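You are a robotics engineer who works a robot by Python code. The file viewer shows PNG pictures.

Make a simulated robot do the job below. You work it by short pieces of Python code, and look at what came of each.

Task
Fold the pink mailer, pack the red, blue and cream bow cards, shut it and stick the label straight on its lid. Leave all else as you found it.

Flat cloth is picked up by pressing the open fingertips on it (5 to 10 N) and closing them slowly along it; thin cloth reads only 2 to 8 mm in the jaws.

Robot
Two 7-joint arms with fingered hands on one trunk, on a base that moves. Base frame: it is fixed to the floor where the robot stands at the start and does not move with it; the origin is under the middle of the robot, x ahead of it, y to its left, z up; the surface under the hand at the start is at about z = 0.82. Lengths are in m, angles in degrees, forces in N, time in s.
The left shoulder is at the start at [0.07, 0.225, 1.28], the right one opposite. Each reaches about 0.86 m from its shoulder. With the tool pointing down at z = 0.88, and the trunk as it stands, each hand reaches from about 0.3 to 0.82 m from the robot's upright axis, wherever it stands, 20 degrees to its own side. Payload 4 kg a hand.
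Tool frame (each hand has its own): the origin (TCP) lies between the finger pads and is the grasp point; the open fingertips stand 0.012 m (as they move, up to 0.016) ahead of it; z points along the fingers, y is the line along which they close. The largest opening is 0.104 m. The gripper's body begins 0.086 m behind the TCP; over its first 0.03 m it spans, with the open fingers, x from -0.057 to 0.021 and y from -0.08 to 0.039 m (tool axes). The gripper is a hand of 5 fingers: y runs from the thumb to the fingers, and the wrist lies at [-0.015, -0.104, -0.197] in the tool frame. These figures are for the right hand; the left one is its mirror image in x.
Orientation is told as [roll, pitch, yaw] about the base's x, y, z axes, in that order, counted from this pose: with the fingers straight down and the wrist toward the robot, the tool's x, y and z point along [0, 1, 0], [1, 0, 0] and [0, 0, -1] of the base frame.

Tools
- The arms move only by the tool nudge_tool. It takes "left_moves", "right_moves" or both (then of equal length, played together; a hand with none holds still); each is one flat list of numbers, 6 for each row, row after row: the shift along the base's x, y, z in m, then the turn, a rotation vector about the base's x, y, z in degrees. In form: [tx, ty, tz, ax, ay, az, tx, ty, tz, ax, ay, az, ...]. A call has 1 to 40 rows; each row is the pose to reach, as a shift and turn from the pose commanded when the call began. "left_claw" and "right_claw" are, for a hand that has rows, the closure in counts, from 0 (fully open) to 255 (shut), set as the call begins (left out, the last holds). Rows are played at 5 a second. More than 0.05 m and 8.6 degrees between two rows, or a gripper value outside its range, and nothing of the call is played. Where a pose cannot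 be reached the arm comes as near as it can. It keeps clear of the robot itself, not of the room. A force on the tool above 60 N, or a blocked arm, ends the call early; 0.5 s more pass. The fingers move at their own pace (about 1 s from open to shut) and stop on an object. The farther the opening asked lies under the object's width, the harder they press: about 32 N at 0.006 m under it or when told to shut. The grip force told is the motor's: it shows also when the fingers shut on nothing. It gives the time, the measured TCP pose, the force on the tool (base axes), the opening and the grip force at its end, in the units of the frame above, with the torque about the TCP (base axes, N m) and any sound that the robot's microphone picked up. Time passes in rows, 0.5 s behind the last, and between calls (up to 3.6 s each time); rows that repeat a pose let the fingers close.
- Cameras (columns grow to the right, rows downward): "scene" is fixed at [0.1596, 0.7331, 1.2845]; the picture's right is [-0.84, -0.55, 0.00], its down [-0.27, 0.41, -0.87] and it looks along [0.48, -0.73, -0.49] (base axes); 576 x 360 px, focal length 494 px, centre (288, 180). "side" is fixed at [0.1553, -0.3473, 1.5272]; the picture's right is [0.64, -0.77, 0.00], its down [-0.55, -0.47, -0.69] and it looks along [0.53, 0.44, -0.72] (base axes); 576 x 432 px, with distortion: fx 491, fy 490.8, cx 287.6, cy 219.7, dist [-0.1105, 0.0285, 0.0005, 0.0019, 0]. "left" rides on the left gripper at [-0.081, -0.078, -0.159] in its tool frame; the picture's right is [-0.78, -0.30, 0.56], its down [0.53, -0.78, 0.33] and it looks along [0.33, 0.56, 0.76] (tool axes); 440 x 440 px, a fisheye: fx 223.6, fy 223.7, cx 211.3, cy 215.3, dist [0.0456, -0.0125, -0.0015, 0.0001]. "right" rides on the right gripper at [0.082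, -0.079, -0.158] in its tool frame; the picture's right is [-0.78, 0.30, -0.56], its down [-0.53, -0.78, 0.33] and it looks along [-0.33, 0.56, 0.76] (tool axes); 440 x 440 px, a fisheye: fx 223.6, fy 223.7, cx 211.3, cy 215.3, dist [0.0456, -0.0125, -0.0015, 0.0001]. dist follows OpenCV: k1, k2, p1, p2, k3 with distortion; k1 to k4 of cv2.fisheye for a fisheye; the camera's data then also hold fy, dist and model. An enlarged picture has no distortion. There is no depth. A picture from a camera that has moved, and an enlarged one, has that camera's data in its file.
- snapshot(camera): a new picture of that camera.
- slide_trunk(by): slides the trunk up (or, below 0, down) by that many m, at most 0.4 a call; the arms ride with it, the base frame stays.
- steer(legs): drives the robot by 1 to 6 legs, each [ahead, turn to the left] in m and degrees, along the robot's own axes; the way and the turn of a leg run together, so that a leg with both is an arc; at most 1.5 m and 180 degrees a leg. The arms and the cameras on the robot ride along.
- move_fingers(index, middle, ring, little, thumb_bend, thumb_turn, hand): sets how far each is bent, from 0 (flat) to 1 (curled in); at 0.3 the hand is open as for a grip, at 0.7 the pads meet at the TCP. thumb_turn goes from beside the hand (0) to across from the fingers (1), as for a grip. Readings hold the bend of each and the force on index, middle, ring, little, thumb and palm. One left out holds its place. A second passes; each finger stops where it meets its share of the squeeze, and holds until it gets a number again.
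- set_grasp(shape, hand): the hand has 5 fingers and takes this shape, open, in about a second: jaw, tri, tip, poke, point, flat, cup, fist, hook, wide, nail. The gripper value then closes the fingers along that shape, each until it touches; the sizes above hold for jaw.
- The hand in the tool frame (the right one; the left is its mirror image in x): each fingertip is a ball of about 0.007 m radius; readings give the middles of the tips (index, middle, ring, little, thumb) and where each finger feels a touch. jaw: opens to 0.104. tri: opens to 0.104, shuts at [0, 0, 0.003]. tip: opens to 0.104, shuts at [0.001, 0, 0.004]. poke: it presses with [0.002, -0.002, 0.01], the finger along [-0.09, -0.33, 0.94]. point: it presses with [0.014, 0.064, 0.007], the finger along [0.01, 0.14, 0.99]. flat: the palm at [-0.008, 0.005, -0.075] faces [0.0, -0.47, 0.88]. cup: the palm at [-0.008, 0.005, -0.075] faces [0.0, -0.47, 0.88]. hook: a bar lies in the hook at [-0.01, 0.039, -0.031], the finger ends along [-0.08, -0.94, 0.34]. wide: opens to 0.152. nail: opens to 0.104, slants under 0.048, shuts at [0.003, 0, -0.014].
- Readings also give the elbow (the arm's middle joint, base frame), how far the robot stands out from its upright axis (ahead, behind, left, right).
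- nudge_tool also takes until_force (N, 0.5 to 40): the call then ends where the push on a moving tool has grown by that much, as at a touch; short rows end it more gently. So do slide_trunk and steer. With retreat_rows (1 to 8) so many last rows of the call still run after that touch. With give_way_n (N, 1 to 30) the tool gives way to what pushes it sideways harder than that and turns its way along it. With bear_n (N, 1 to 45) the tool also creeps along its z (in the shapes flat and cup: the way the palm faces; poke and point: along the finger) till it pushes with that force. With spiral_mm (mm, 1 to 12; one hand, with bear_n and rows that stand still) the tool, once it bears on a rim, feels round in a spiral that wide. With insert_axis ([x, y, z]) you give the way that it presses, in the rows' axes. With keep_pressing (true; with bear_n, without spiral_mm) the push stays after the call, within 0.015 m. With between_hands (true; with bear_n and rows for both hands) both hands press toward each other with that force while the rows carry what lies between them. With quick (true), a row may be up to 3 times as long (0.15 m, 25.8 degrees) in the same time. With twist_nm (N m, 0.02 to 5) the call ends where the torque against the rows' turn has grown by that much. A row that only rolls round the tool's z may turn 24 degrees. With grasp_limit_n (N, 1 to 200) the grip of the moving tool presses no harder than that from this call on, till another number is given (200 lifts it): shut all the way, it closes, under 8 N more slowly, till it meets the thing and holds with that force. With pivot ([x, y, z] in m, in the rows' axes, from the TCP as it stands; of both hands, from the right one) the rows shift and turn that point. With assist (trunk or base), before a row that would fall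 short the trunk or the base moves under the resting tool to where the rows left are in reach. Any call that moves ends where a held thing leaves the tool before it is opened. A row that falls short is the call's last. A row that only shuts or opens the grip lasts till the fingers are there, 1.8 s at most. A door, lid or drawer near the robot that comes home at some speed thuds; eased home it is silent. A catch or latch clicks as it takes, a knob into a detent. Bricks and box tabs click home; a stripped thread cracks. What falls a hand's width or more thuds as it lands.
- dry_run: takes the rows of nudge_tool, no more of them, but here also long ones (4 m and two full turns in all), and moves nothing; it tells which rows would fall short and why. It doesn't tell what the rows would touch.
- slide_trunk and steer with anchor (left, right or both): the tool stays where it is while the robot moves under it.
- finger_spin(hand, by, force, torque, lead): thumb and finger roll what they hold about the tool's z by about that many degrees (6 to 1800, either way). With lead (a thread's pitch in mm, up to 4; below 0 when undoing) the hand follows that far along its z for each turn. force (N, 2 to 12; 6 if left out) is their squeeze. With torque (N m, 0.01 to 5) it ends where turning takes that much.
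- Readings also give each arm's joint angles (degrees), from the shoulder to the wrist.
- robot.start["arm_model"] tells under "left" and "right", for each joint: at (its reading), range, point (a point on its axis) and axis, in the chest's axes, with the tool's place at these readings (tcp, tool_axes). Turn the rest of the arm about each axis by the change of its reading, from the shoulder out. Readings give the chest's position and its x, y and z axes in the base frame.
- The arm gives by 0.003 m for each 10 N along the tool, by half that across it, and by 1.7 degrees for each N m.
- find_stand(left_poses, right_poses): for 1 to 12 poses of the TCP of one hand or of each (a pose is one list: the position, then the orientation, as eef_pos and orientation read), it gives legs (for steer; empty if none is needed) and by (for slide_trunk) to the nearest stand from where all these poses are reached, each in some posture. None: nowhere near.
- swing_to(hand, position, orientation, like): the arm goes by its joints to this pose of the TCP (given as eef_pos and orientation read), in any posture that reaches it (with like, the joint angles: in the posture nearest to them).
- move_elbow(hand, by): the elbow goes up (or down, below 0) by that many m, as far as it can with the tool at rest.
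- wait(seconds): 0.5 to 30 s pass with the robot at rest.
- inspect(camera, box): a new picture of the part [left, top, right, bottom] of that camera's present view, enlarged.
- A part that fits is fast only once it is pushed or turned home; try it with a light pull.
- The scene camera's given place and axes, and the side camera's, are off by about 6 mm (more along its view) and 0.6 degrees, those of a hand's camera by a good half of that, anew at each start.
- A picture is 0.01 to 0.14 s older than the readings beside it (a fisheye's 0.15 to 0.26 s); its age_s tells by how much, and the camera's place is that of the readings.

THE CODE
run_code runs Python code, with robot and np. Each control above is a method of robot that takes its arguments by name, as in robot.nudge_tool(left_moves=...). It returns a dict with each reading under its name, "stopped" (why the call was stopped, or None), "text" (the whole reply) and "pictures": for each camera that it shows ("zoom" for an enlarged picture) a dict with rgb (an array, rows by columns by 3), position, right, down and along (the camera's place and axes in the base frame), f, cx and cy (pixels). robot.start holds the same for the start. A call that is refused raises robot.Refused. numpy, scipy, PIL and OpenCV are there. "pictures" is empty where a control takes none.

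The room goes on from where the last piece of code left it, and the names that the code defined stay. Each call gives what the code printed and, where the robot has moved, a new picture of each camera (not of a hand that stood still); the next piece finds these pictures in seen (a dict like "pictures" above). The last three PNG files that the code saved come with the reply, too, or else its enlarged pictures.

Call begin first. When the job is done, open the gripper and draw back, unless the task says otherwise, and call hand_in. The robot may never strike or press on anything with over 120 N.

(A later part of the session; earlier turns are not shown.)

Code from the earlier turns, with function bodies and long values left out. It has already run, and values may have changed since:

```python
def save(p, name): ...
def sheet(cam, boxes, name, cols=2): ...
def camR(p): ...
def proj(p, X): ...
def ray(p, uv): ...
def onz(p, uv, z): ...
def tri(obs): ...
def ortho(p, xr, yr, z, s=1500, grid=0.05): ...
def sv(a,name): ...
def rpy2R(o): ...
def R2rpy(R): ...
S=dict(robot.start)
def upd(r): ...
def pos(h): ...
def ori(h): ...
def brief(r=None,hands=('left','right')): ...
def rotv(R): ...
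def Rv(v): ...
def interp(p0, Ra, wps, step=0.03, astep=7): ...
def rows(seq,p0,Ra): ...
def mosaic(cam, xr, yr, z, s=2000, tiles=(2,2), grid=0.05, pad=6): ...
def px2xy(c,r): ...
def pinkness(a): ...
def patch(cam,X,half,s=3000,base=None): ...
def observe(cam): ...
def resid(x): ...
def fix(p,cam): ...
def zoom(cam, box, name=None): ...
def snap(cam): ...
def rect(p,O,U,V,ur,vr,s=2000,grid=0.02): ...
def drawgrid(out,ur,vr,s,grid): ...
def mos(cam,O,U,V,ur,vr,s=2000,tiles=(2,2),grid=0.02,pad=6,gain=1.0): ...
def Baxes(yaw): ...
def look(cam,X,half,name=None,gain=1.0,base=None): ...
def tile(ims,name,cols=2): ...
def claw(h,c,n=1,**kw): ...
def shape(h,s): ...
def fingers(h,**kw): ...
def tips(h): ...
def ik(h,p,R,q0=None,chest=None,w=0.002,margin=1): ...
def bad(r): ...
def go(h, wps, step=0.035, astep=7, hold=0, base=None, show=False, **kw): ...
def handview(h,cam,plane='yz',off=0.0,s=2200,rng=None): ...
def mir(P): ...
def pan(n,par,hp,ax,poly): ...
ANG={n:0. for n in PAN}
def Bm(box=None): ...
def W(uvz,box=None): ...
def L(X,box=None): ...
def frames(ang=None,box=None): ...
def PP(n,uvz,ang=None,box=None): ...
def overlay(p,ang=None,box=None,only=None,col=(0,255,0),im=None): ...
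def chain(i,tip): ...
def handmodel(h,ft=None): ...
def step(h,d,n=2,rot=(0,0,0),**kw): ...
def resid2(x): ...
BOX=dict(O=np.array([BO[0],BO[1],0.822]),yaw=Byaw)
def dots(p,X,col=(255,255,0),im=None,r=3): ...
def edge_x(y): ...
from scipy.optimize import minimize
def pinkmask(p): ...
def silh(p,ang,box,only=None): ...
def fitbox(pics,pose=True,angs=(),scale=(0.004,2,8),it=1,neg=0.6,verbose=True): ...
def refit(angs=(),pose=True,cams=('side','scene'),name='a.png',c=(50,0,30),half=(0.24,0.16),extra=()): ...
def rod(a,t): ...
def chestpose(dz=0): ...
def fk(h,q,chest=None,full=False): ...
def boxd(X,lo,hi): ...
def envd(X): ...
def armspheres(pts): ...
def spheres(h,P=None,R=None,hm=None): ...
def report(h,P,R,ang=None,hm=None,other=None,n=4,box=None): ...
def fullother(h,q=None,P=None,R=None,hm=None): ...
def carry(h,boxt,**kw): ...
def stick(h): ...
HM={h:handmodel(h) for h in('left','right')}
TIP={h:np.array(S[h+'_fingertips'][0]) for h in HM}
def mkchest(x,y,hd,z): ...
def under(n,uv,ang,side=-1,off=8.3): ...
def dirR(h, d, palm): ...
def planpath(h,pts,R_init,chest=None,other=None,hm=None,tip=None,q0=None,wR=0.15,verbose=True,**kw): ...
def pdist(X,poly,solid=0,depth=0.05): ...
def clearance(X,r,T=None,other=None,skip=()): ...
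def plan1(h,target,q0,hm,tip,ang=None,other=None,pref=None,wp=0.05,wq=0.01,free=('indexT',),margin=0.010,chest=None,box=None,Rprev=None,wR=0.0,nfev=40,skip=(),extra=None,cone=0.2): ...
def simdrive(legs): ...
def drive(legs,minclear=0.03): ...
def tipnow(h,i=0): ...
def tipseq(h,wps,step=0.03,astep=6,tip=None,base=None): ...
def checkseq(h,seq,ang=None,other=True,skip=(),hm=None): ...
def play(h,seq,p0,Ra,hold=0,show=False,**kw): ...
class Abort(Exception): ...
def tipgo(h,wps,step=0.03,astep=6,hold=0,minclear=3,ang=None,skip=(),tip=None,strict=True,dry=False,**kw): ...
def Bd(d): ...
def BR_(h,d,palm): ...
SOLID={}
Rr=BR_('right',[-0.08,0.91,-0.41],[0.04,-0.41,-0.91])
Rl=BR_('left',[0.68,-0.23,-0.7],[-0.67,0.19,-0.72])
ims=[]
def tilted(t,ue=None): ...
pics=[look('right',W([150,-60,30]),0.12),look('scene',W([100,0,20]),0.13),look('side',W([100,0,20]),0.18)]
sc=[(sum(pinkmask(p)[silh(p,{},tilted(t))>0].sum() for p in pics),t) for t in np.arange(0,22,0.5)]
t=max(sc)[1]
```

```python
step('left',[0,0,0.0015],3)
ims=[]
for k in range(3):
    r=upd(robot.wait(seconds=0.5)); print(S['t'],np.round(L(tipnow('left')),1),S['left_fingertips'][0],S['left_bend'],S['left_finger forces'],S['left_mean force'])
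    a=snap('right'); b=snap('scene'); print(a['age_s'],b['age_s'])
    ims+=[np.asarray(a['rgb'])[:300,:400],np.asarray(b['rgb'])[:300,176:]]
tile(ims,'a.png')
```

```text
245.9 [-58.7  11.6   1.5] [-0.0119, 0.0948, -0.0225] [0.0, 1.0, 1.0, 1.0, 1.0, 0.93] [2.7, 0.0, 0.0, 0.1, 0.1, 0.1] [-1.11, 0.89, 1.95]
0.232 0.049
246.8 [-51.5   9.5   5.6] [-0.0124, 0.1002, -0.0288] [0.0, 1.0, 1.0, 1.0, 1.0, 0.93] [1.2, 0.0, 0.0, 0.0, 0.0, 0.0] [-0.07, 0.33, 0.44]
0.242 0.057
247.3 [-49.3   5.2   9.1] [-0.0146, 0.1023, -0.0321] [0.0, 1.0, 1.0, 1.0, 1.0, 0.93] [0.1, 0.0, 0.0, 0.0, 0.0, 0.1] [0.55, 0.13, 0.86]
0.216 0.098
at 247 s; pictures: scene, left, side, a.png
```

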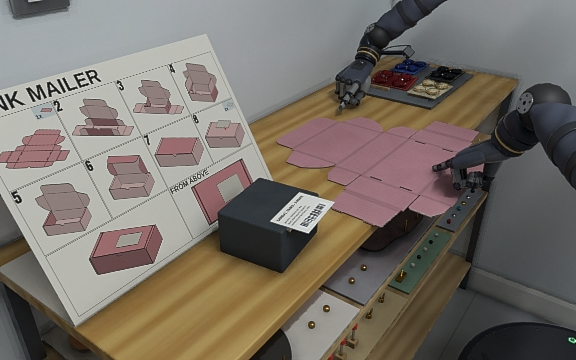

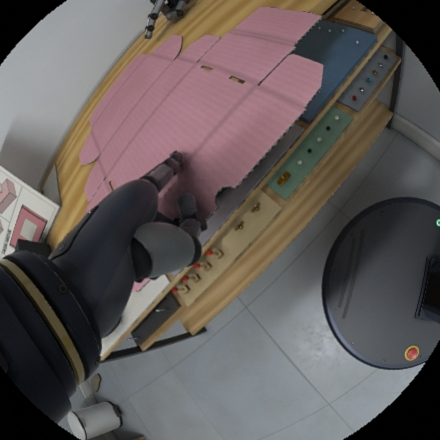

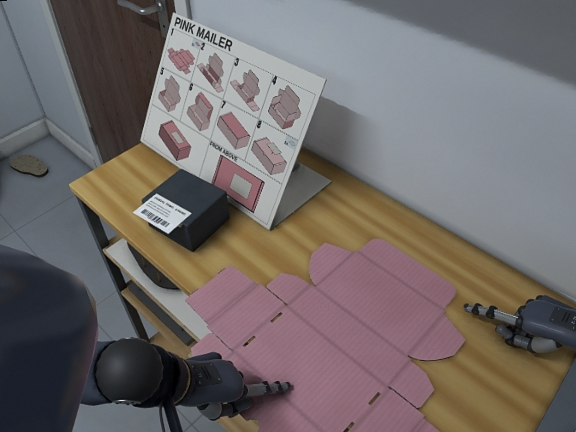

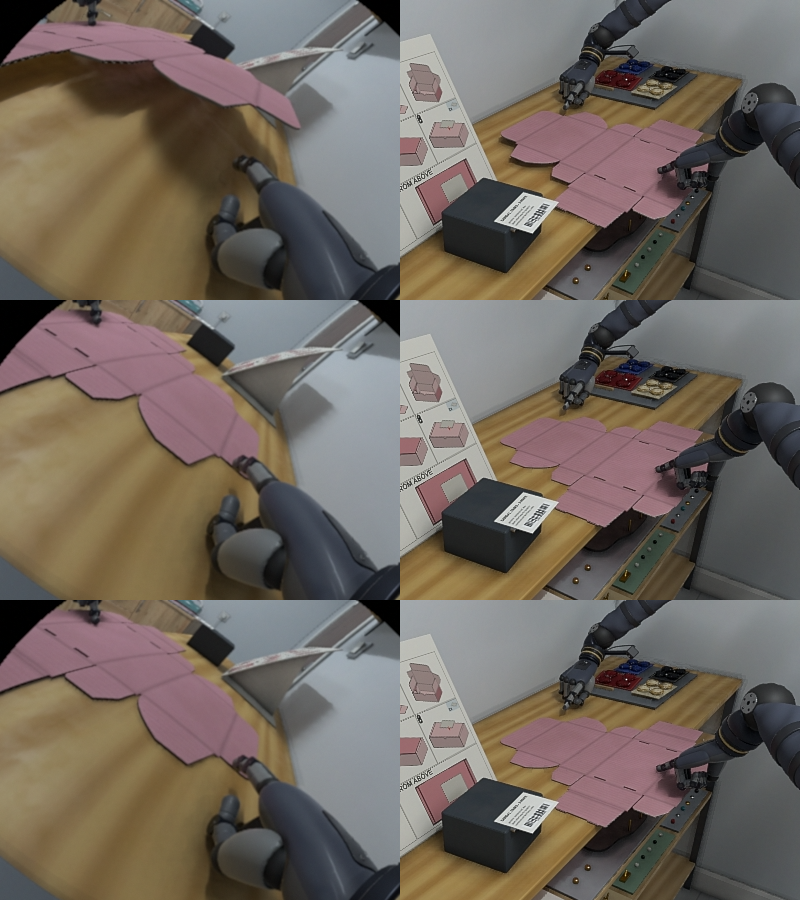

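```python
step('left',[0,0,0.03],3)
refit(name='b.png')
def presstest(h,X,R,n=6,d=0.0015):
    tip=np.array(S[h+'_fingertips'][0]); TIP[h]=tip; HM[h]=handmodel(h)
    tipgo(h,[(X+[0,0,0.03],R),(X+[0,0,0.010],R)],minclear=None,hold=2)
    for k in range(n):
        step(h,[0,0,-d],3); print('  ',np.round(L(tipnow(h)),1),S[h+'_fingertips'][0],S[h+'_finger forces'][0],S[h+'_mean force'])
    for k in range(3):
        upd(robot.wait(seconds=0.5)); print('  w',np.round(L(tipnow(h)),1),S[h+'_fingertips'][0],S[h+'_finger forces'][0],S[h+'_mean force'])
    step(h,[0,0,0.03],2)
step('left',[0,0,0.03],3)
shape('left','point'); upd(robot.wait(seconds=1))
presstest('left',W([10,10,0]),Rv([0,0,-15])@rpy2R([0,-15,0]))
shape('left','poke'); upd(robot.wait(seconds=1))
presstest('left',W([10,10,0]),Rv([0,0,-15])@rpy2R([0,-20,0]))
```

```text
BOX [ 0.4403 -0.1499  0.822 ] -3.86 edge u -30.6 {}
left tip [ 9.   9.1 11.8] F [-0.6, 0.0, 0.6] ff [0.0, 0.1, 0.1, 0.0, 0.0, 0.0] q [ 26  28 -70 116   5 -53  37]
   [ 8.3 10.3  9.4] [-0.0141, 0.0632, 0.0001] 0.1 [-0.04, -0.09, 0.04]
   [9.7 9.6 9.4] [-0.0141, 0.0632, 0.0001] 0.0 [-0.02, -0.01, 0.09]
   [ 9.2 10.5  8.7] [-0.0142, 0.0635, -0.0014] 0.5 [0.23, 0.3, 0.66]
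   [10.4  8.9  7.5] [-0.0147, 0.0638, -0.0007] 1.6 [-0.22, -0.29, 1.86]
   [10.4  9.4  5.5] [-0.014, 0.0635, 0.0004] 3.5 [0.14, 0.2, 2.98]
   [10.2  9.6  5.2] [-0.014, 0.0635, 0.0004] 4.7 [-0.28, -0.03, 4.15]
  w [10.3  9.6  5.4] [-0.014, 0.0635, 0.0004] 4.9 [-0.66, -0.11, 5.11]
  w [10.3  9.6  5.4] [-0.014, 0.0635, 0.0004] 4.9 [-0.25, -0.61, 5.18]
  w [10.4  9.5  5.3] [-0.014, 0.0635, 0.0004] 4.8 [0.34, -0.34, 4.5]
left tip [10.9 10.1  9.3] F [-0.5, 0.0, 0.4] ff [0.1, 0.0, 0.0, 0.1, 0.0, 0.0] q [ 29  19 -69 108   3 -50  37]
   [10.8  9.7  7.8] [-0.0032, 0.0001, 0.0032] 0.1 [-0.42, -0.39, -0.18]
   [10.3  9.9  7.7] [-0.0032, 0.0001, 0.0032] 0.4 [0.26, -0.17, -0.22]
   [10.8 11.   8. ] [-0.0017, 0.0006, 0.0029] 2.7 [0.12, -0.32, 2.05]
   [10.5 10.8  6.8] [-0.0021, -0.0005, 0.0037] 5.1 [-1.08, 0.07, 5.24]
   [10.5 11.   8. ] [-0.0017, 0.0004, 0.0026] 7.6 [-1.99, 1.05, 7.39]
   [10.5 11.   6.7] [-0.0018, -0.0003, 0.0036] 10.5 [-3.05, 1.66, 10.67]
  w [10.5 11.   6.7] [-0.0018, -0.0003, 0.0036] 10.6 [-2.72, 1.17, 10.34]
  w [11.1 11.8  6.2] [-0.0018, -0.0003, 0.0036] 9.5 [-2.63, 1.44, 10.08]
  w [11.2 11.8  6.4] [-0.0018, -0.0003, 0.0036] 10.8 [-2.21, 0.88, 9.54]
at 271 s; pictures: scene, left, side, b.png
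```

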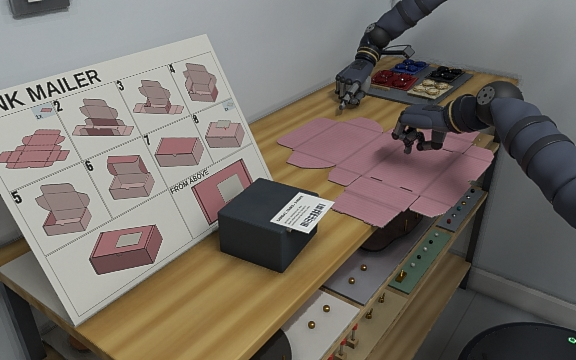

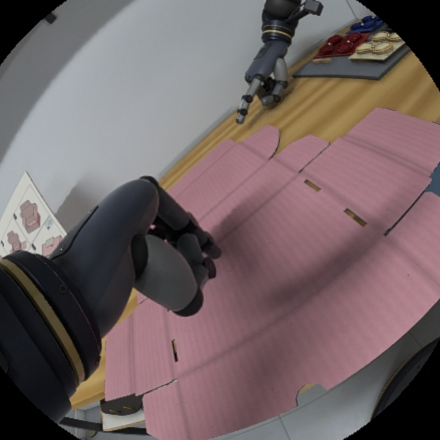

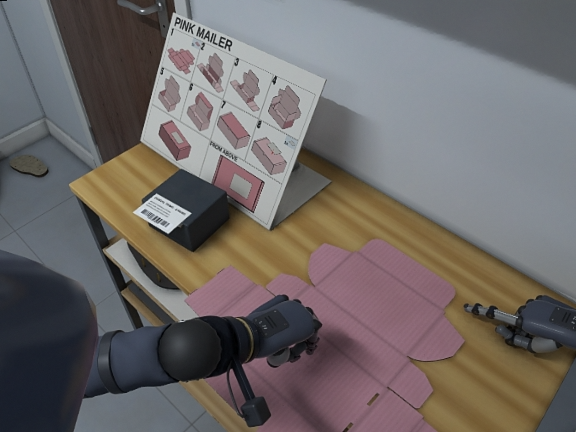

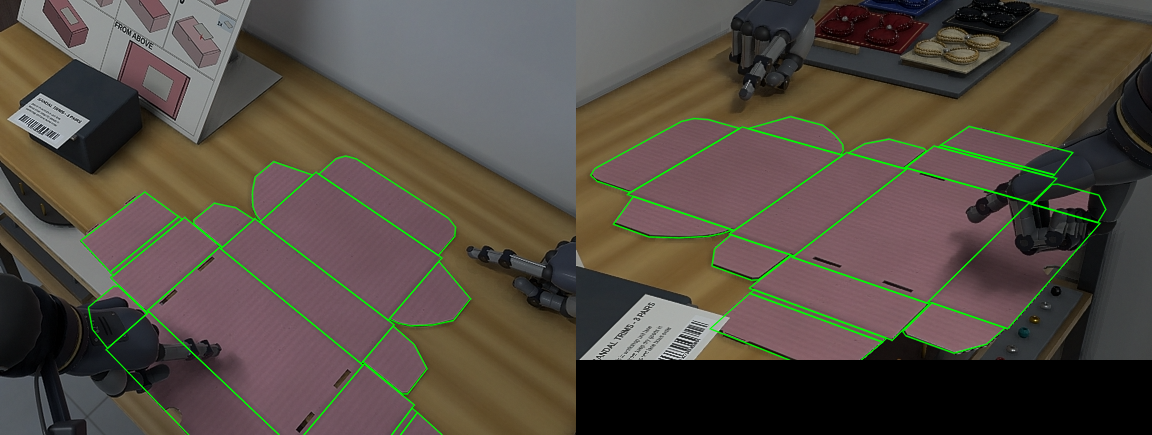

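```python
SOLID={n:-1 for n in('B','BL','BR','lid','DL','DR','T','base')}
o,c=planpath('left',[(W([-8,10,8.3]),{'B':128})],Rv([0,0,-15])@rpy2R([0,-25,0]),q0=S['left_joint angles'])
SOLID={}
Rl=o[0][2]; print(R2rpy(Rl))
def fittilt(name='a.png'):
    pics=[look('right',W([150,-60,30]),0.12),look('scene',W([100,0,20]),0.13)]
    M=[pinkmask(p) for p in pics]
    t=max([(sum(m[silh(p,{},tilted(t))>0].sum() for p,m in zip(pics,M)),t) for t in np.arange(0,26,0.5)])[1]; print('tilt',t)
    tile([overlay(p,box=tilted(t)) for p in pics],name); return t
tipgo('left',[(W([-53,10,30]),Rl),(W([-53,10,10]),Rl)],step=0.015,minclear=None,hold=1)
for k in range(8):
    step('left',[0,0,-0.0012],3); print(np.round(L(tipnow('left')),1),S['left_finger forces'][0],S['left_mean force'])
    if S['left_finger forces'][0]>1.5:
        if fittilt()>=11: break
```

```text
{'B': 128} tip [-8. 10.  8.] dir [ 0.97  0.21 -0.09] palm [ 0.03 -0.52 -0.85] q [  7  18 -61 109 -36 -41  88] err 0 c 1 indexT-base 0; indexT-table 2; index2-base 6; index2-table 8
[-35.0144 -25.8828  28.282 ]
left tip [-53.6  12.8   9.7] F [0.1, 0.6, -0.7] ff [0.1, 0.0, 0.0, 0.1, 0.0, 0.0] q [-10  16 -48 116 -34 -33  72]
[-53.5  12.9   9.5] 0.1 [-0.02, -0.12, -0.18]
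[-51.   13.1   9.2] 1.5 [-0.17, -0.27, 1.25]
[-53.6  12.5   8.6] 2.7 [0.5, 0.09, 2.42]
tilt 0.5
[-61.2   8.5   6.4] 2.0 [0.64, 0.36, 2.29]
tilt 6.0
[-62.2   7.    2.9] 5.4 [-0.43, -0.22, 2.16]
tilt 6.0
[-59.3   9.2   4.2] 4.3 [-1.97, -0.65, 2.32]
tilt 8.5
[-53.9  12.4   2.9] 5.1 [-2.61, -0.92, 2.92]
tilt 12.0
at 281 s; pictures: scene, left, side, a.png
```

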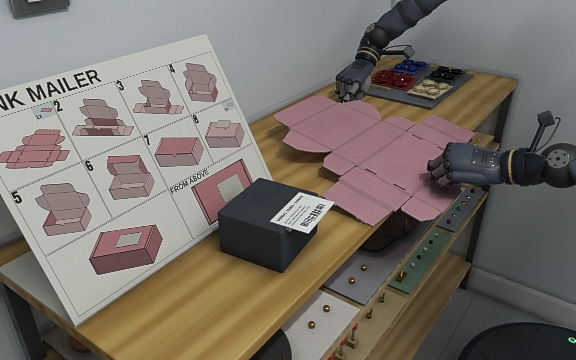

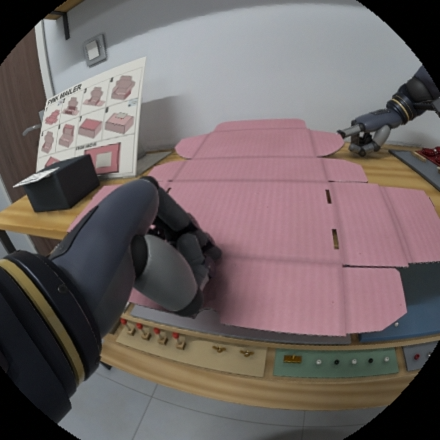

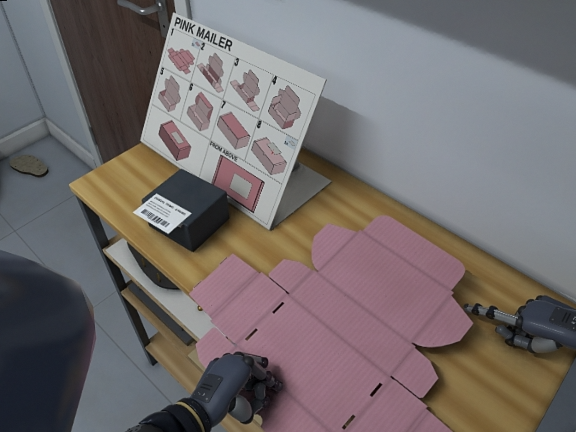

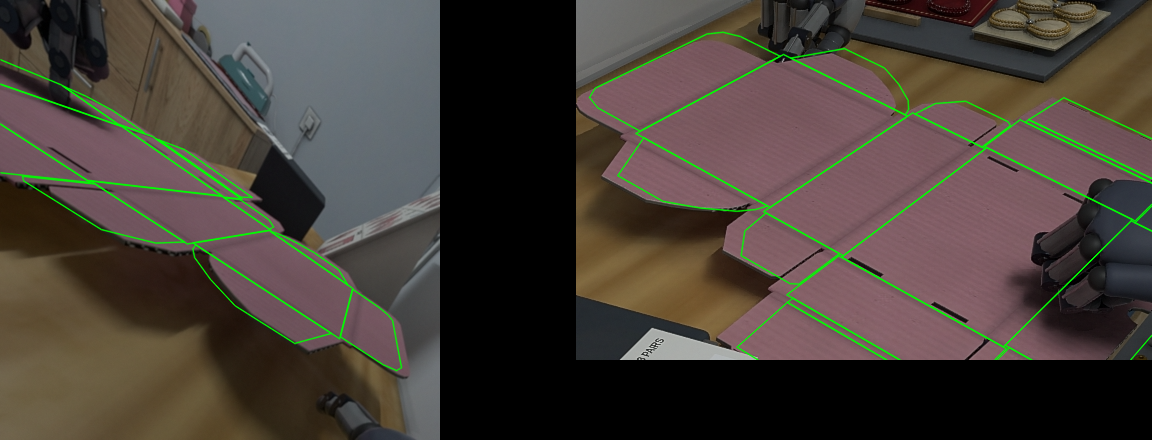

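```python
tipgo('right',(W([250,-74,22]),Rr),step=0.02,minclear=None)
p=look('right',W([150,-60,30]),0.12)
tipgo('right',(W([248,-74,38]),Rr),step=0.01,minclear=None)
step('left',[0,0,0.012],3)
upd(robot.wait(seconds=1))
def fit_tilt_pose(t0=8):
    pics=[look('right',W([130,-40,30]),0.14),look('scene',W([80,0,20]),0.16),look('side',W([80,0,20]),0.24),look('left',W([60,0,20]),0.25)]
    M=[np.where(m<0,0.6*m,m) for m in map(pinkmask,pics)]; B0=dict(BOX)
    def un(z):
        BOX.update(O=B0['O']+[z[0]*.004,z[1]*.004,0],yaw=B0['yaw']+z[2]*1.5); return tilted(t0+z[3]*2)
    def f(z):
        b=un(z); return -sum(m[silh(p,{},b)>0].sum() for p,m in zip(pics,M))
    z=np.zeros(4)
    for s in(2,.6): z=minimize(f,z,method='Nelder-Mead',options=dict(initial_simplex=np.vstack([z,z+s*np.eye(4)]),xatol=.03,fatol=1)).x
    b=un(z); print(BOX,b['tilt'],'edge',(edge_x(BOX['O'][1])-BOX['O'][0])*1000); tile([overlay(p,box=b) for p in pics],'a.png')
fit_tilt_pose(); brief()
```

```text
right tip [248.8 -73.5  21. ] F [0.2, -0.3, 0.2] ff [0.1, 0.0, 0.0, 0.0, 0.1, 0.0] q [  77   56 -125   58    1   46   65]
right tip [248.3 -75.3  37.5] F [0.2, -0.1, -0.2] ff [0.1, 0.0, 0.0, 0.0, 0.0, 0.0] q [  80   58 -126   61   -1   45   67]
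{'O': array([ 0.4436, -0.1404,  0.822 ]), 'yaw': np.float64(0.5227020548785672)} [0, np.float64(-0.28197692201169744), 0] edge -33.442552929050905
t=284.4 stopped=None
 left p=[0.3853, -0.1307, 0.8371] o=[-35.0, -25.8, 28.5] F=[-0.2, 0.4, -0.6] open=0.0 ff=[0.0, 0.0, 0.0, 0.0, 0.0, 0.0]
 right p=[0.6961, -0.3304, 0.8142] o=[-1.6, -12.7, 90.3] F=[0.1, 0.6, 0.6] open=0.046 ff=[0.1, 0.0, 0.1, 0.1, 0.0, 0.0]
at 284 s; pictures: scene, right, left, side, a.png
```

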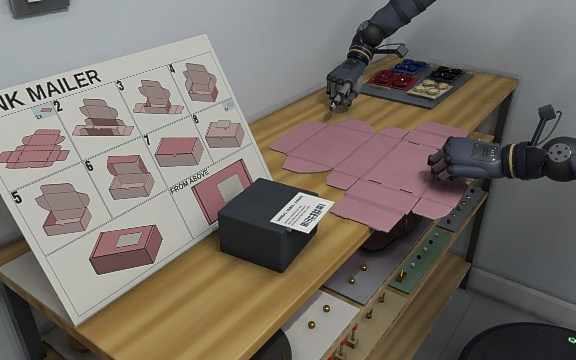

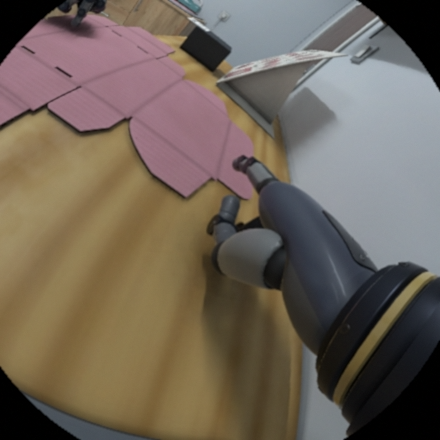

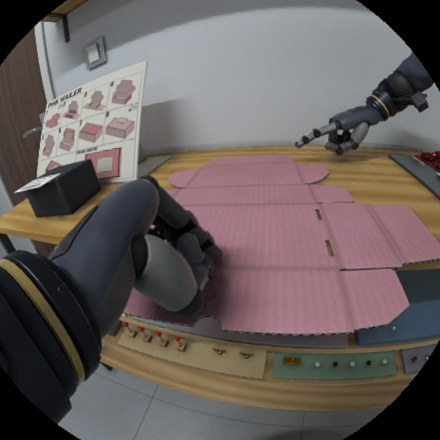

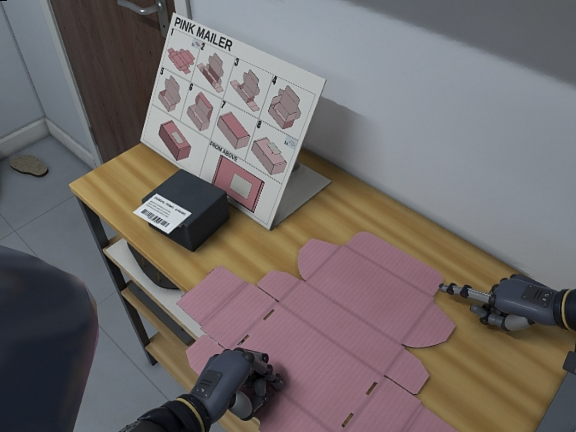

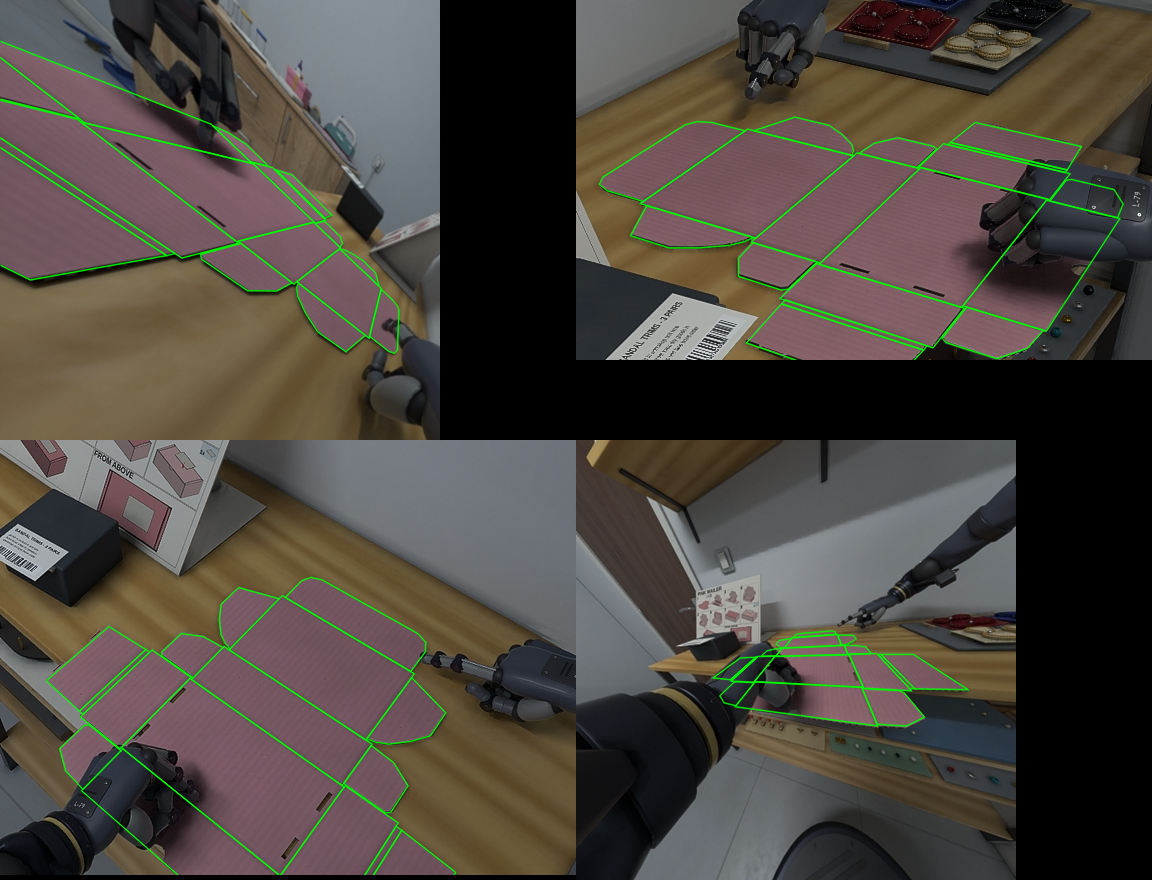

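```python
refit(cams=('side','scene'),name='b.png')
SOLID={n:1 for n in('B','BR','lid','DR','T')}
tb=tilted(14)
q=np.array(S['right_joint angles']); Rp=Rr; PL=[]
for X in [W([240,-130,30]),W([240,-62,36]),W([238,-62,57])]:
    q,P,R,c=plan1('right',X,q,HM['right'],TIP['right'],{},box=tb,Rprev=BR_('right',[-0.1,0.97,-0.2],[0,-0.2,-1]),wR=0.1)
    print(np.round(L(X)),np.round(R@[0,.8,.6]@Bm(),2),np.round(q),round(c,1),report('right',P,R,{},HM['right'],box=tb)); PL.append((X,R))
SOLID={}
```

```text
BOX [ 0.4441 -0.1397  0.822 ] 0.39 edge u -33.9 {}
[ 240. -130.   30.] [-0.05  0.9  -0.44] [  79.   56. -127.   53.   -2.   55.   67.] 1.1 
[240. -62.  36.] [-0.06  0.93 -0.37] [  76.   50. -122.   52.   -0.   52.   68.] 0.5 index1-T 9
[238. -62.  57.] [-0.21  0.97 -0.13] [  62.   34. -112.   14.   10.   82.   51.] 40.0 index1-T -2; indexT-T 2; index2-lid 5; indexT-lid 5
at 284 s; pictures: b.png
```

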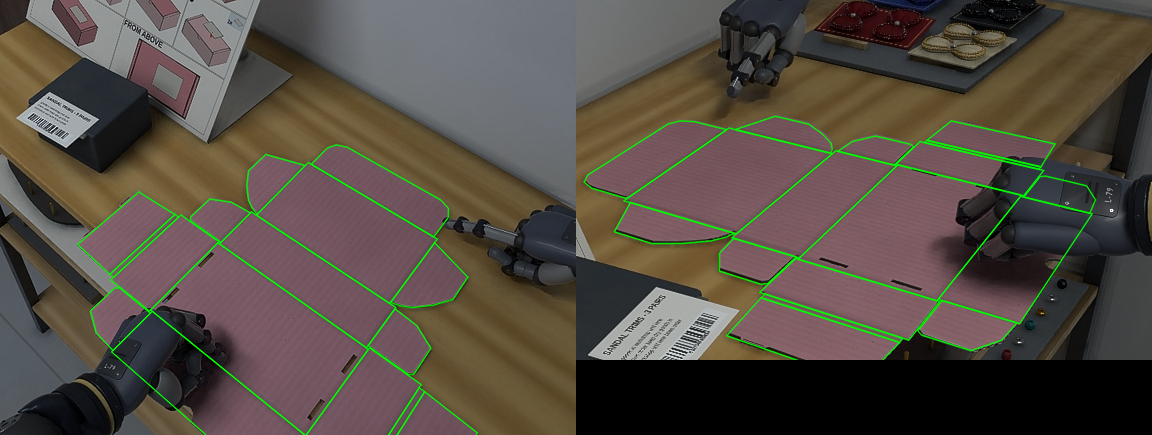

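```python
def both(seqL,seqR,**kw):
    n=max(len(seqL),len(seqR)); seqL=list(seqL)+[seqL[-1]]*(n-len(seqL)); seqR=list(seqR)+[seqR[-1]]*(n-len(seqR))
    bl=(pos('left'),ori('left')); br=(pos('right'),ori('right'))
    while seqL:
        a,seqL,b,seqR=seqL[:40],seqL[40:],seqR[:40],seqR[40:]
        r=upd(robot.nudge_tool(left_moves=rows(a,*bl),right_moves=rows(b,*br),**kw))
        if bad(r): brief(r); break
        bl,br=a[-1],b[-1]
    for h in('left','right'): print(h,'tip',np.round(L(tipnow(h)),1),'F',S[h+'_wrist_force'],'ff',S[h+'_finger forces'])
    return r
R1=PL[0][1]; R2=PL[1][1]; R3=BR_('right',[-0.08,0.96,-0.27],[0.03,-0.27,-0.96])
print(report('right',W([240,-60,50])-R3@TIP['right'],R3,{},HM['right'],box=tb))
tipgo('right',[(W([243,-122,36]),R2)],hold=1)
tipgo('left',[(W([-54,5,14]),Rl)],minclear=None,hold=1)
sl=tipseq('left',[(W([-54,5,0.3]),Rl)],step=0.003)[0]
sr=[(pos('right'),ori('right'))]*(len(sl)+2)+tipseq('right',[(W([241,-60,35]),R2),(W([240,-60,50]),R3)],step=0.016)[0]
both(sl,sr)
step('left',[0,0,0.016],3)
fit_tilt_pose(12)
```

```text
index1-T 0; index1-lid 7; indexT-T 10; indexT-lid 11
right tip [ 242.9 -120.1   36.7] F [1.4, -0.1, 0.4] ff [0.1, 0.0, 0.0, 0.0, 0.1, 0.1] q [  75   54 -124   48    1   58   64]
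left tip [-53.    5.8  13.8] F [0.3, 0.5, -0.3] ff [0.1, 0.1, 0.0, 0.1, 0.1, 0.1] q [ -8  17 -49 116 -33 -34  73]
left tip [-55.3   5.8   1.2] F [-1.0, 0.4, 3.6] ff [3.1, 0.1, 0.0, 0.0, 0.0, 0.0]
right tip [240.8 -60.4  50.2] F [0.8, -0.8, 0.1] ff [0.0, 0.0, 0.0, 0.0, 0.0, 0.0]
{'O': array([ 0.4436, -0.1396,  0.822 ]), 'yaw': np.float64(0.695850806036855)} [0, np.float64(-15.356932878736984), 0] edge -33.440094961212864
at 290 s; pictures: scene, right, side, a.png
```

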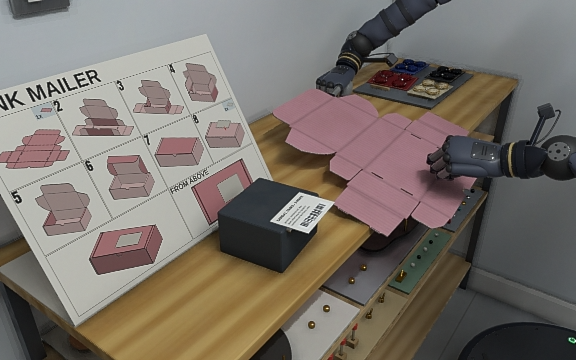

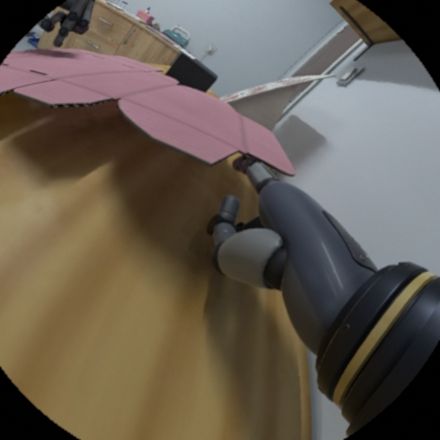

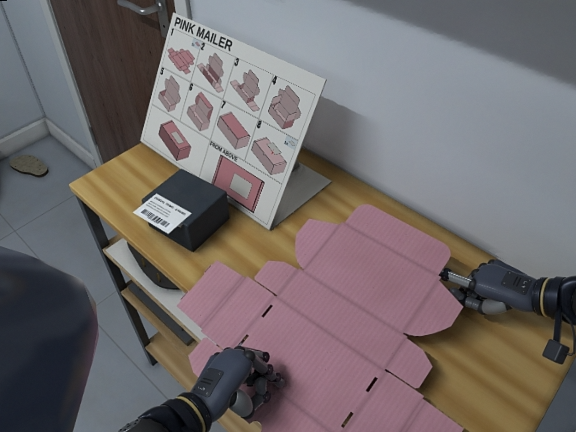

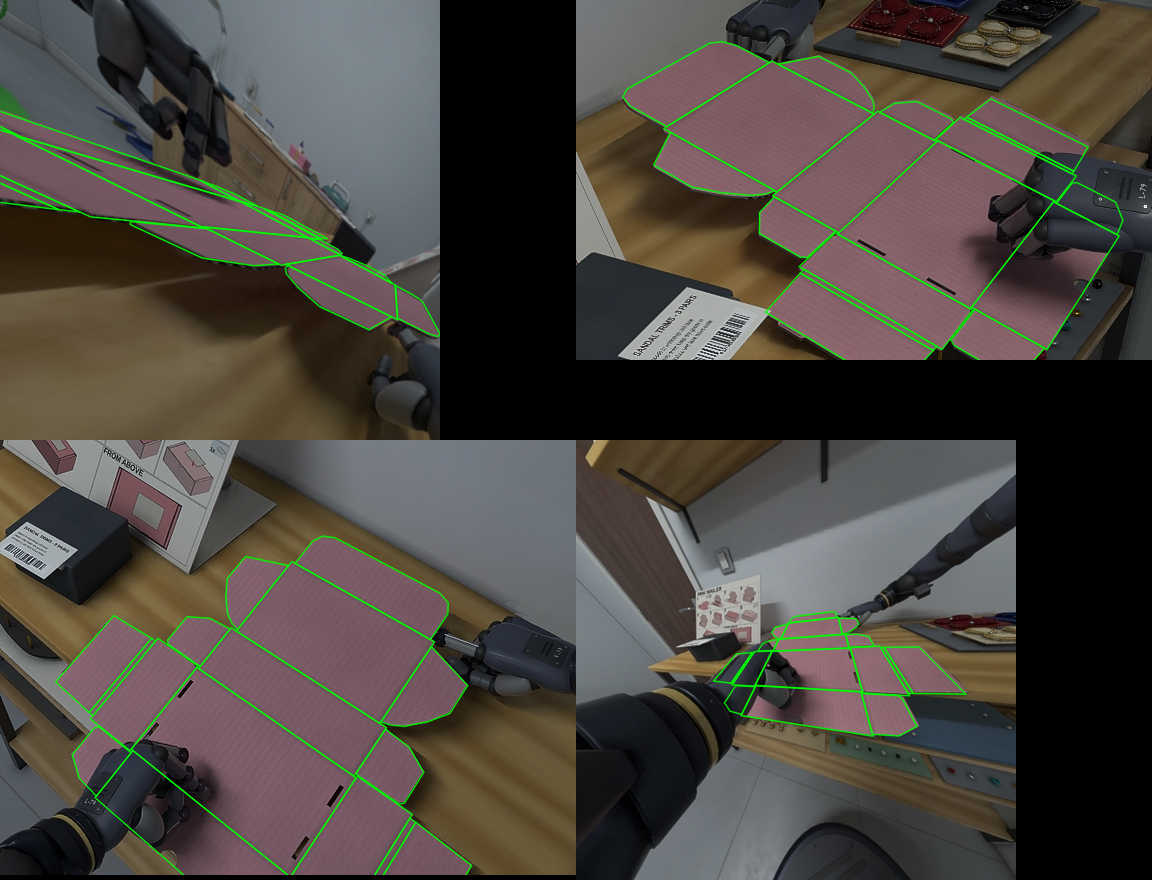

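```python
tipgo('left',[(W([-30,0,32]),Rl),(W([0,0,28]),Rl)],minclear=None,step=0.015)
tipgo('left',[(W([0,0,8]),Rl)],minclear=None,step=0.003,hold=1)
def press(h,F,maxd=0.008,d=(0,0,-1)):
    tot=0; d=np.asarray(d,float)
    while tot<maxd:
        f=-np.array(S.get(h+'_mean force',S[h+'_wrist_force']) if tot else S[h+'_wrist_force'])@d
        if f>F-0.7: break
        dz=float(np.clip((F-f)/2200,0.0005,0.002)); step(h,d*dz,3); tot+=dz
    print(h,'press',np.round(L(tipnow(h)),1),S[h+'_wrist_force'],S[h+'_finger forces'],round(tot,4))
press('left',9)
brief(None,('right',))
ANG['B']=20
refit(angs=('B','lid','T'),cams=('side','scene','left','right'))
```

```text
left tip [ 1.4  1.1 27.5] F [0.1, -0.3, 0.5] ff [0.1, 0.0, 0.1, 0.1, 0.0, 0.0] q [  0  11 -51 111 -28 -38  70]
left tip [ 1.2  2.3 12.8] F [0.9, 0.0, 5.1] ff [5.4, 0.0, 0.0, 0.0, 0.0, 0.1] q [ -1  11 -50 108 -30 -35  72]
left press [-2.7 -0.1  9.2] [3.7, 2.5, 8.5] [8.7, 0.1, 0.0, 0.0, 0.0, 0.1] 0.0038
t=296.5 stopped=None
 right p=[0.7006, -0.2777, 0.8135] o=[-0.9, -21.2, 93.4] F=[-0.5, -0.7, -0.8] open=0.0474 ff=[1.3, 0.0, 0.0, 0.0, 0.1, 0.1]
BOX [ 0.4418 -0.1388  0.822 ] 0.53 edge u -31.6 {'B': np.float64(19.2), 'lid': np.float64(3.6), 'T': np.float64(2.6)}
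at 296 s; pictures: scene, left, side, a.png
```

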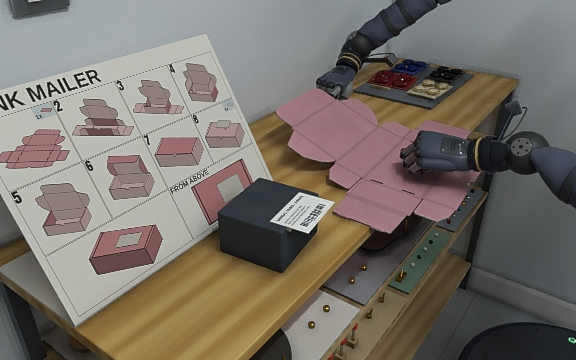

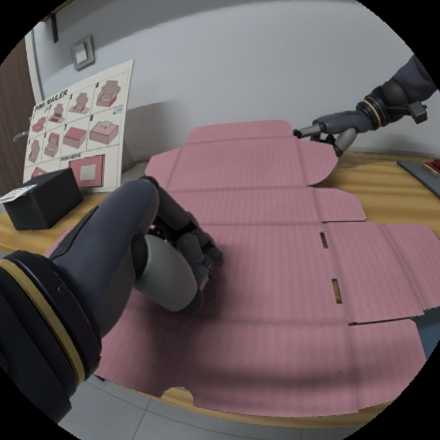

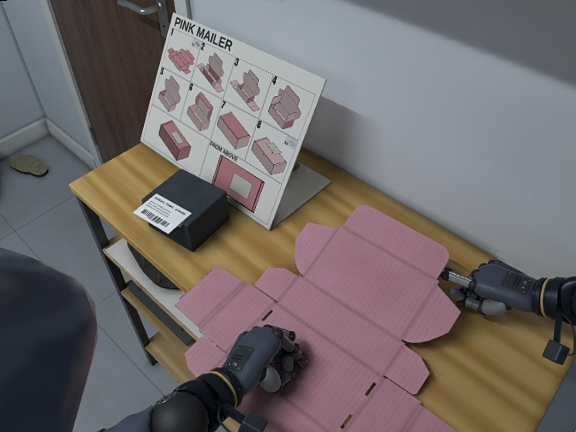

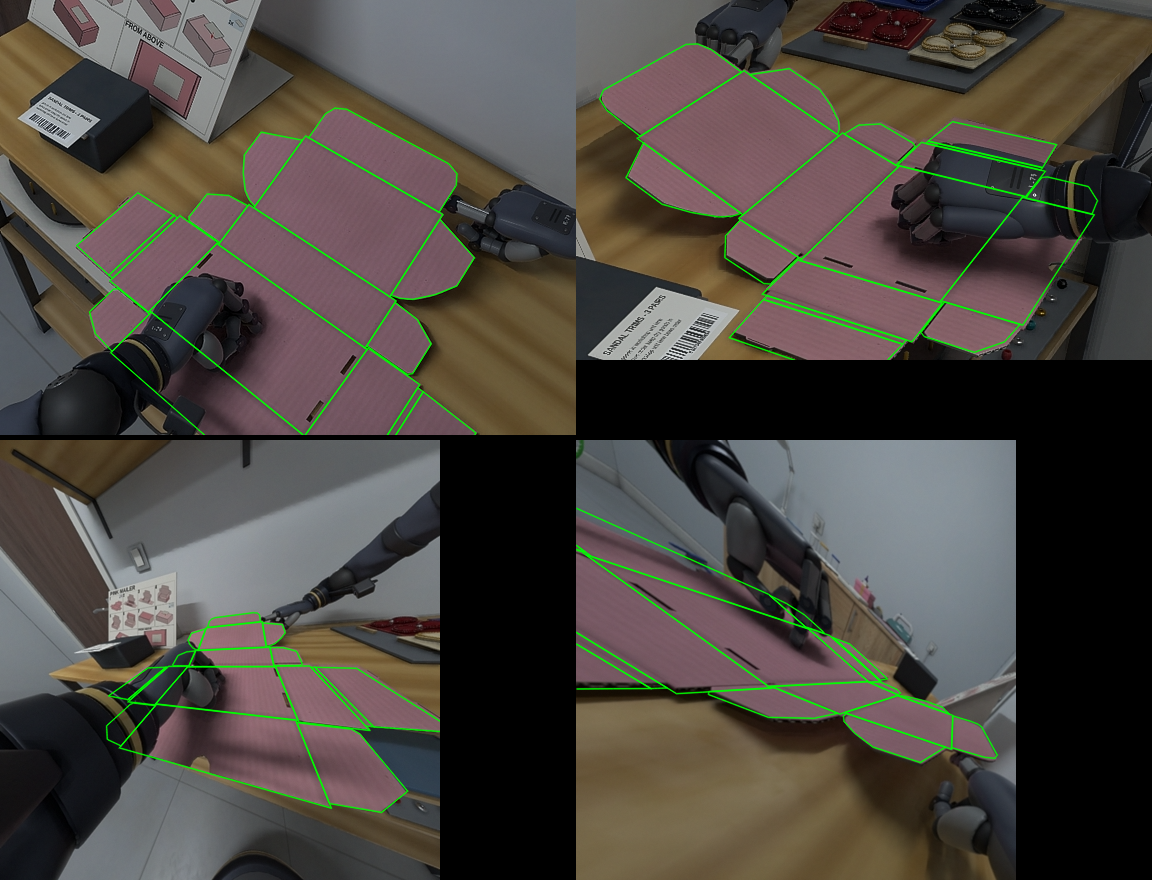

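```python
press('left',17)
SOLID={n:1 for n in('B','BR','lid','DR','T')}
path=[(under('lid',(u_,v_),{'B':t,'lid':4,'T':0},off=o_),{'B':t,'lid':4,'T':0}) for t,u_,v_,o_ in[(28,238,-65,12),(38,228,-68,10),(48,205,-70,9),(58,175,-70,8.5)]]
o,c=planpath('right',path,ori('right'),q0=S['right_joint angles'],wR=0.1)
SOLID={}
```

```text
left press [-5.  -5.   8.1] [0.2, 0.8, 16.9] [16.2, 0.0, 0.0, 0.0, 0.0, 0.1] 0.0066
{'B': 28, 'lid': 4, 'T': 0} tip [219. -65.  81.] dir [-0.19  0.98 -0.03] palm [ 0.14 -0.01 -0.99] q [  65   46 -110   37   12   73   48] err 0 c 0 index2-T 4; indexT-T 4; indexT-lid 4; index2-lid 4
{'B': 38, 'lid': 4, 'T': 0} tip [194. -68. 102.] dir [-0.22  0.97  0.01] palm [ 0.13  0.04 -0.99] q [  67   51 -110   47   11   71   47] err 0 c 0 indexT-lid 2; index2-lid 2; index2-T 4; indexT-T 5
{'B': 48, 'lid': 4, 'T': 0} tip [159. -70. 107.] dir [-0.23  0.97  0.01] palm [ 0.13  0.04 -0.99] q [  68   57 -110   61   10   64   44] err 0 c 0 indexT-lid 1; index2-lid 2; index1-DR 6
{'B': 58, 'lid': 4, 'T': 0} tip [125. -70.  96.] dir [-0.28  0.96  0.02] palm [ 0.11  0.06 -0.99] q [  66   58 -110   66    9   64   42] err 0 c 0 indexT-lid 0; index2-lid 2; index1-DR 7
at 301 s; pictures: scene, side
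```

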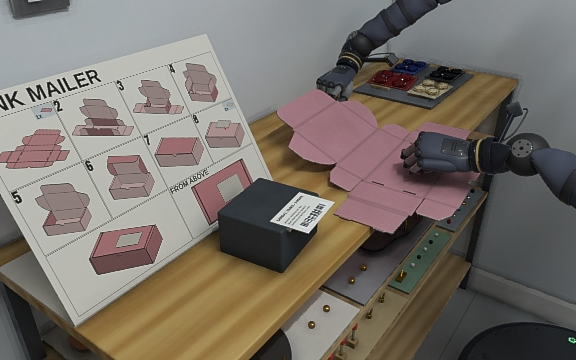

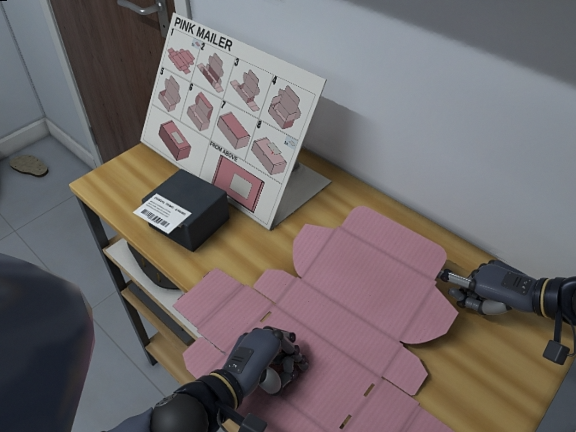

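```python
def runplan(h,o,tip=None,**kw):
    tip=TIP[h] if tip is None else tip
    kw.setdefault('minclear',None); kw.setdefault('step',0.012); kw.setdefault('astep',4)
    return tipgo(h,[(P+R@tip,R) for q,P,R,a in o],tip=tip,**kw)
runplan('right',o[:2]); brief(None,('left',))
runplan('right',o[2:]); brief(None,('left',))
ANG.update(B=56,lid=5,T=0)
refit(angs=('B','lid','T'),cams=('side','scene','left','right'),c=(60,0,60))
```

```text
right tip [191.  -67.4  97.8] F [2.4, -0.4, -0.8] ff [1.6, 0.0, 0.1, 0.0, 0.1, 0.1] q [  66   51 -108   47   10   71   47]
t=303.0 stopped=None
 left p=[0.4407, -0.1376, 0.8328] o=[-35.5, -26.5, 28.0] F=[2.4, 0.5, 16.6] open=0.0 ff=[16.8, 0.1, 0.0, 0.1, 0.1, 0.0]
right tip [130.9 -72.1  93.1] F [1.6, -1.2, -0.9] ff [2.4, 0.0, 0.1, 0.0, 0.0, 0.0] q [  64   58 -108   65    8   64   43]
t=304.9 stopped=None
 left p=[0.4403, -0.1391, 0.8306] o=[-35.7, -26.4, 28.0] F=[0.4, -3.9, 17.8] open=0.0 ff=[17.0, 0.0, 0.0, 0.0, 0.1, 0.0]
BOX [ 0.437  -0.1396  0.822 ] 0.44 edge u -26.8 {'B': np.float64(53.8), 'lid': np.float64(5.7), 'T': np.float64(6.9)}
at 305 s; pictures: scene, right, side, a.png
```

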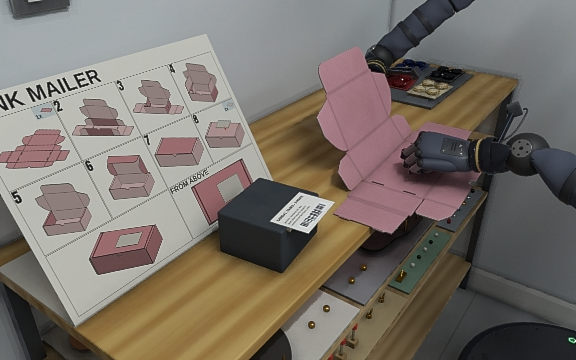

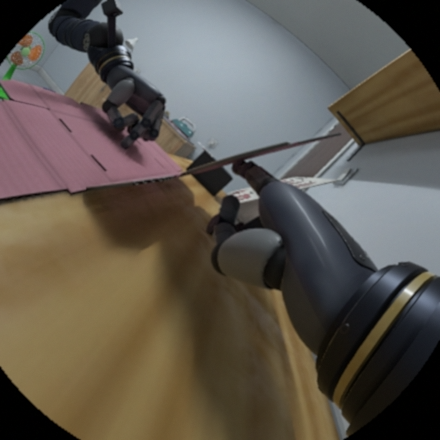

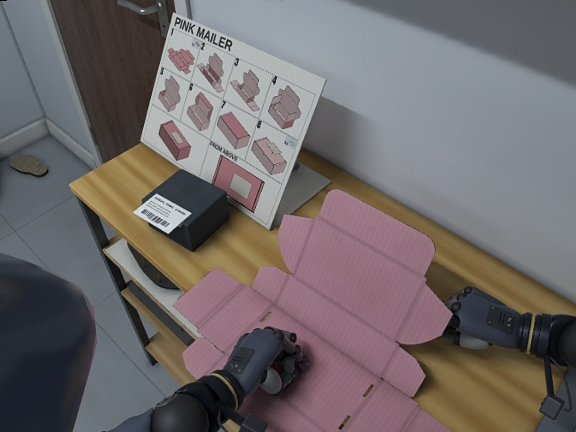

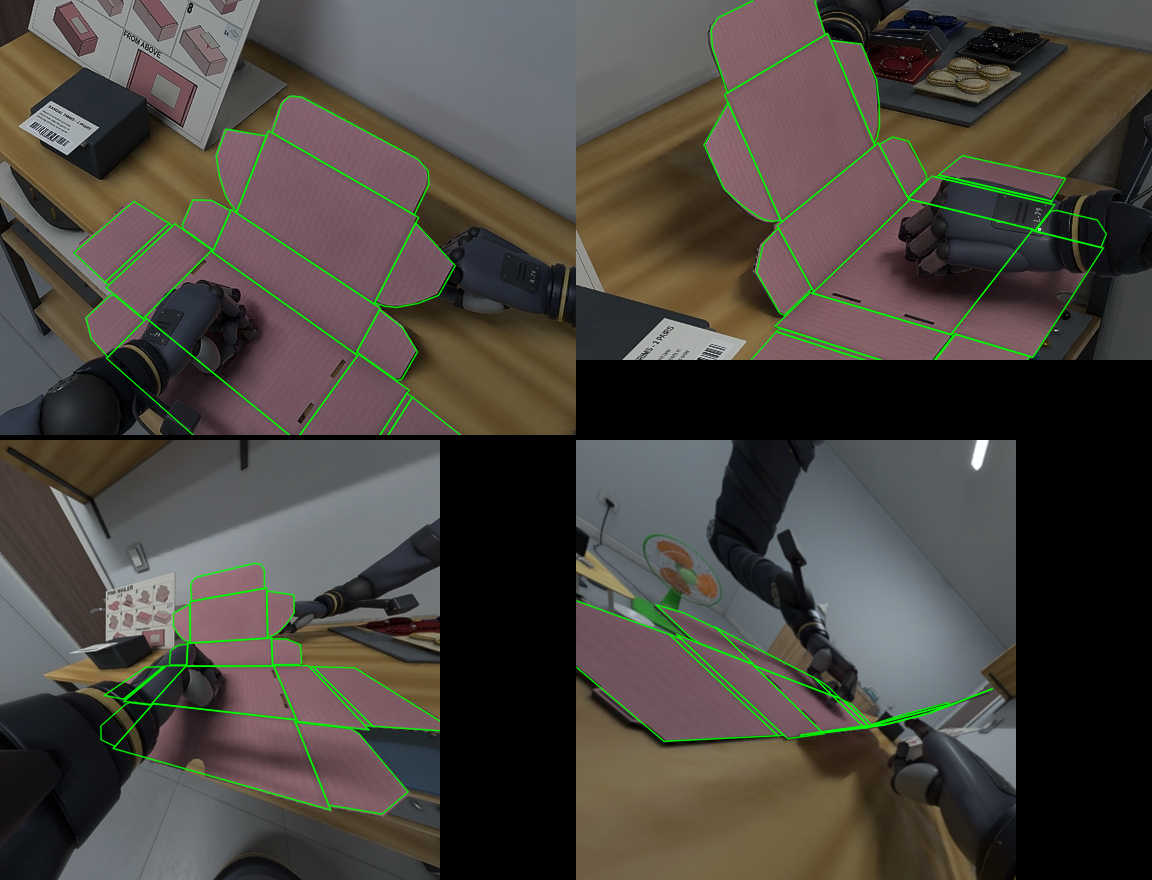

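```python
for t in(110,120,128): print(t,report('left',pos('left'),ori('left'),{'B':t,'lid':4},n=6))
SOLID={n:1 for n in('B','BR','lid','DR','T')}
def bpath(lst): return [(under('lid',(u_,v_),{'B':t,'lid':3},off=7.0),{'B':t,'lid':3}) for t,u_,v_ in lst]
o,c=planpath('right',bpath([(66,160,-62),(78,150,-55),(90,145,-50),(100,145,-50),(108,145,-50)]),ori('right'),q0=S['right_joint angles'],wR=0.1,other=fullother('left'))
SOLID={}
```

```text
110 indexT-base -1; indexT-table 1; index2-base 4; index2-table 6; little2-base 12
120 indexT-base -1; indexT-table 1; index2-base 4; index2-table 6; little2-base 12
128 indexT-base -1; index0-lid -0; indexT-table 1; index2-base 4; middle0-lid 5; index2-table 6
{'B': 66, 'lid': 3} tip [105. -62.  91.] dir [-0.39  0.92  0.01] palm [ 0.14  0.07 -0.99] q [  65   56 -108   65    3   66   43] err 0 c 0 indexT-lid -1; index2-lid 1; index1-DR 12
{'B': 78, 'lid': 3} tip [ 83. -55.  88.] dir [-0.4   0.92  0.01] palm [ 0.13  0.07 -0.99] q [  65   58 -108   70    3   62   42] err 0 c 0 indexT-lid -1; index2-lid 1
{'B': 90, 'lid': 3} tip [ 65. -50.  86.] dir [-0.4   0.92  0.01] palm [ 0.13  0.07 -0.99] q [  64   59 -108   75    3   59   40] err 0 c 0 indexT-lid -1; index2-lid 1
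{'B': 100, 'lid': 3} tip [ 50. -50.  86.] dir [-0.4   0.91  0.01] palm [ 0.13  0.07 -0.99] q [  64   60 -108   79    3   57   40] err 0 c 0 indexT-lid -1; index2-lid 1
{'B': 108, 'lid': 3} tip [ 38. -50.  84.] dir [-0.43  0.9  -0.  ] palm [ 0.15  0.07 -0.99] q [  64   61 -109   81    2   56   39] err 0 c 0 indexT-lid -1; index2-lid 2
at 305 s; pictures: none, as the robot has not moved
```

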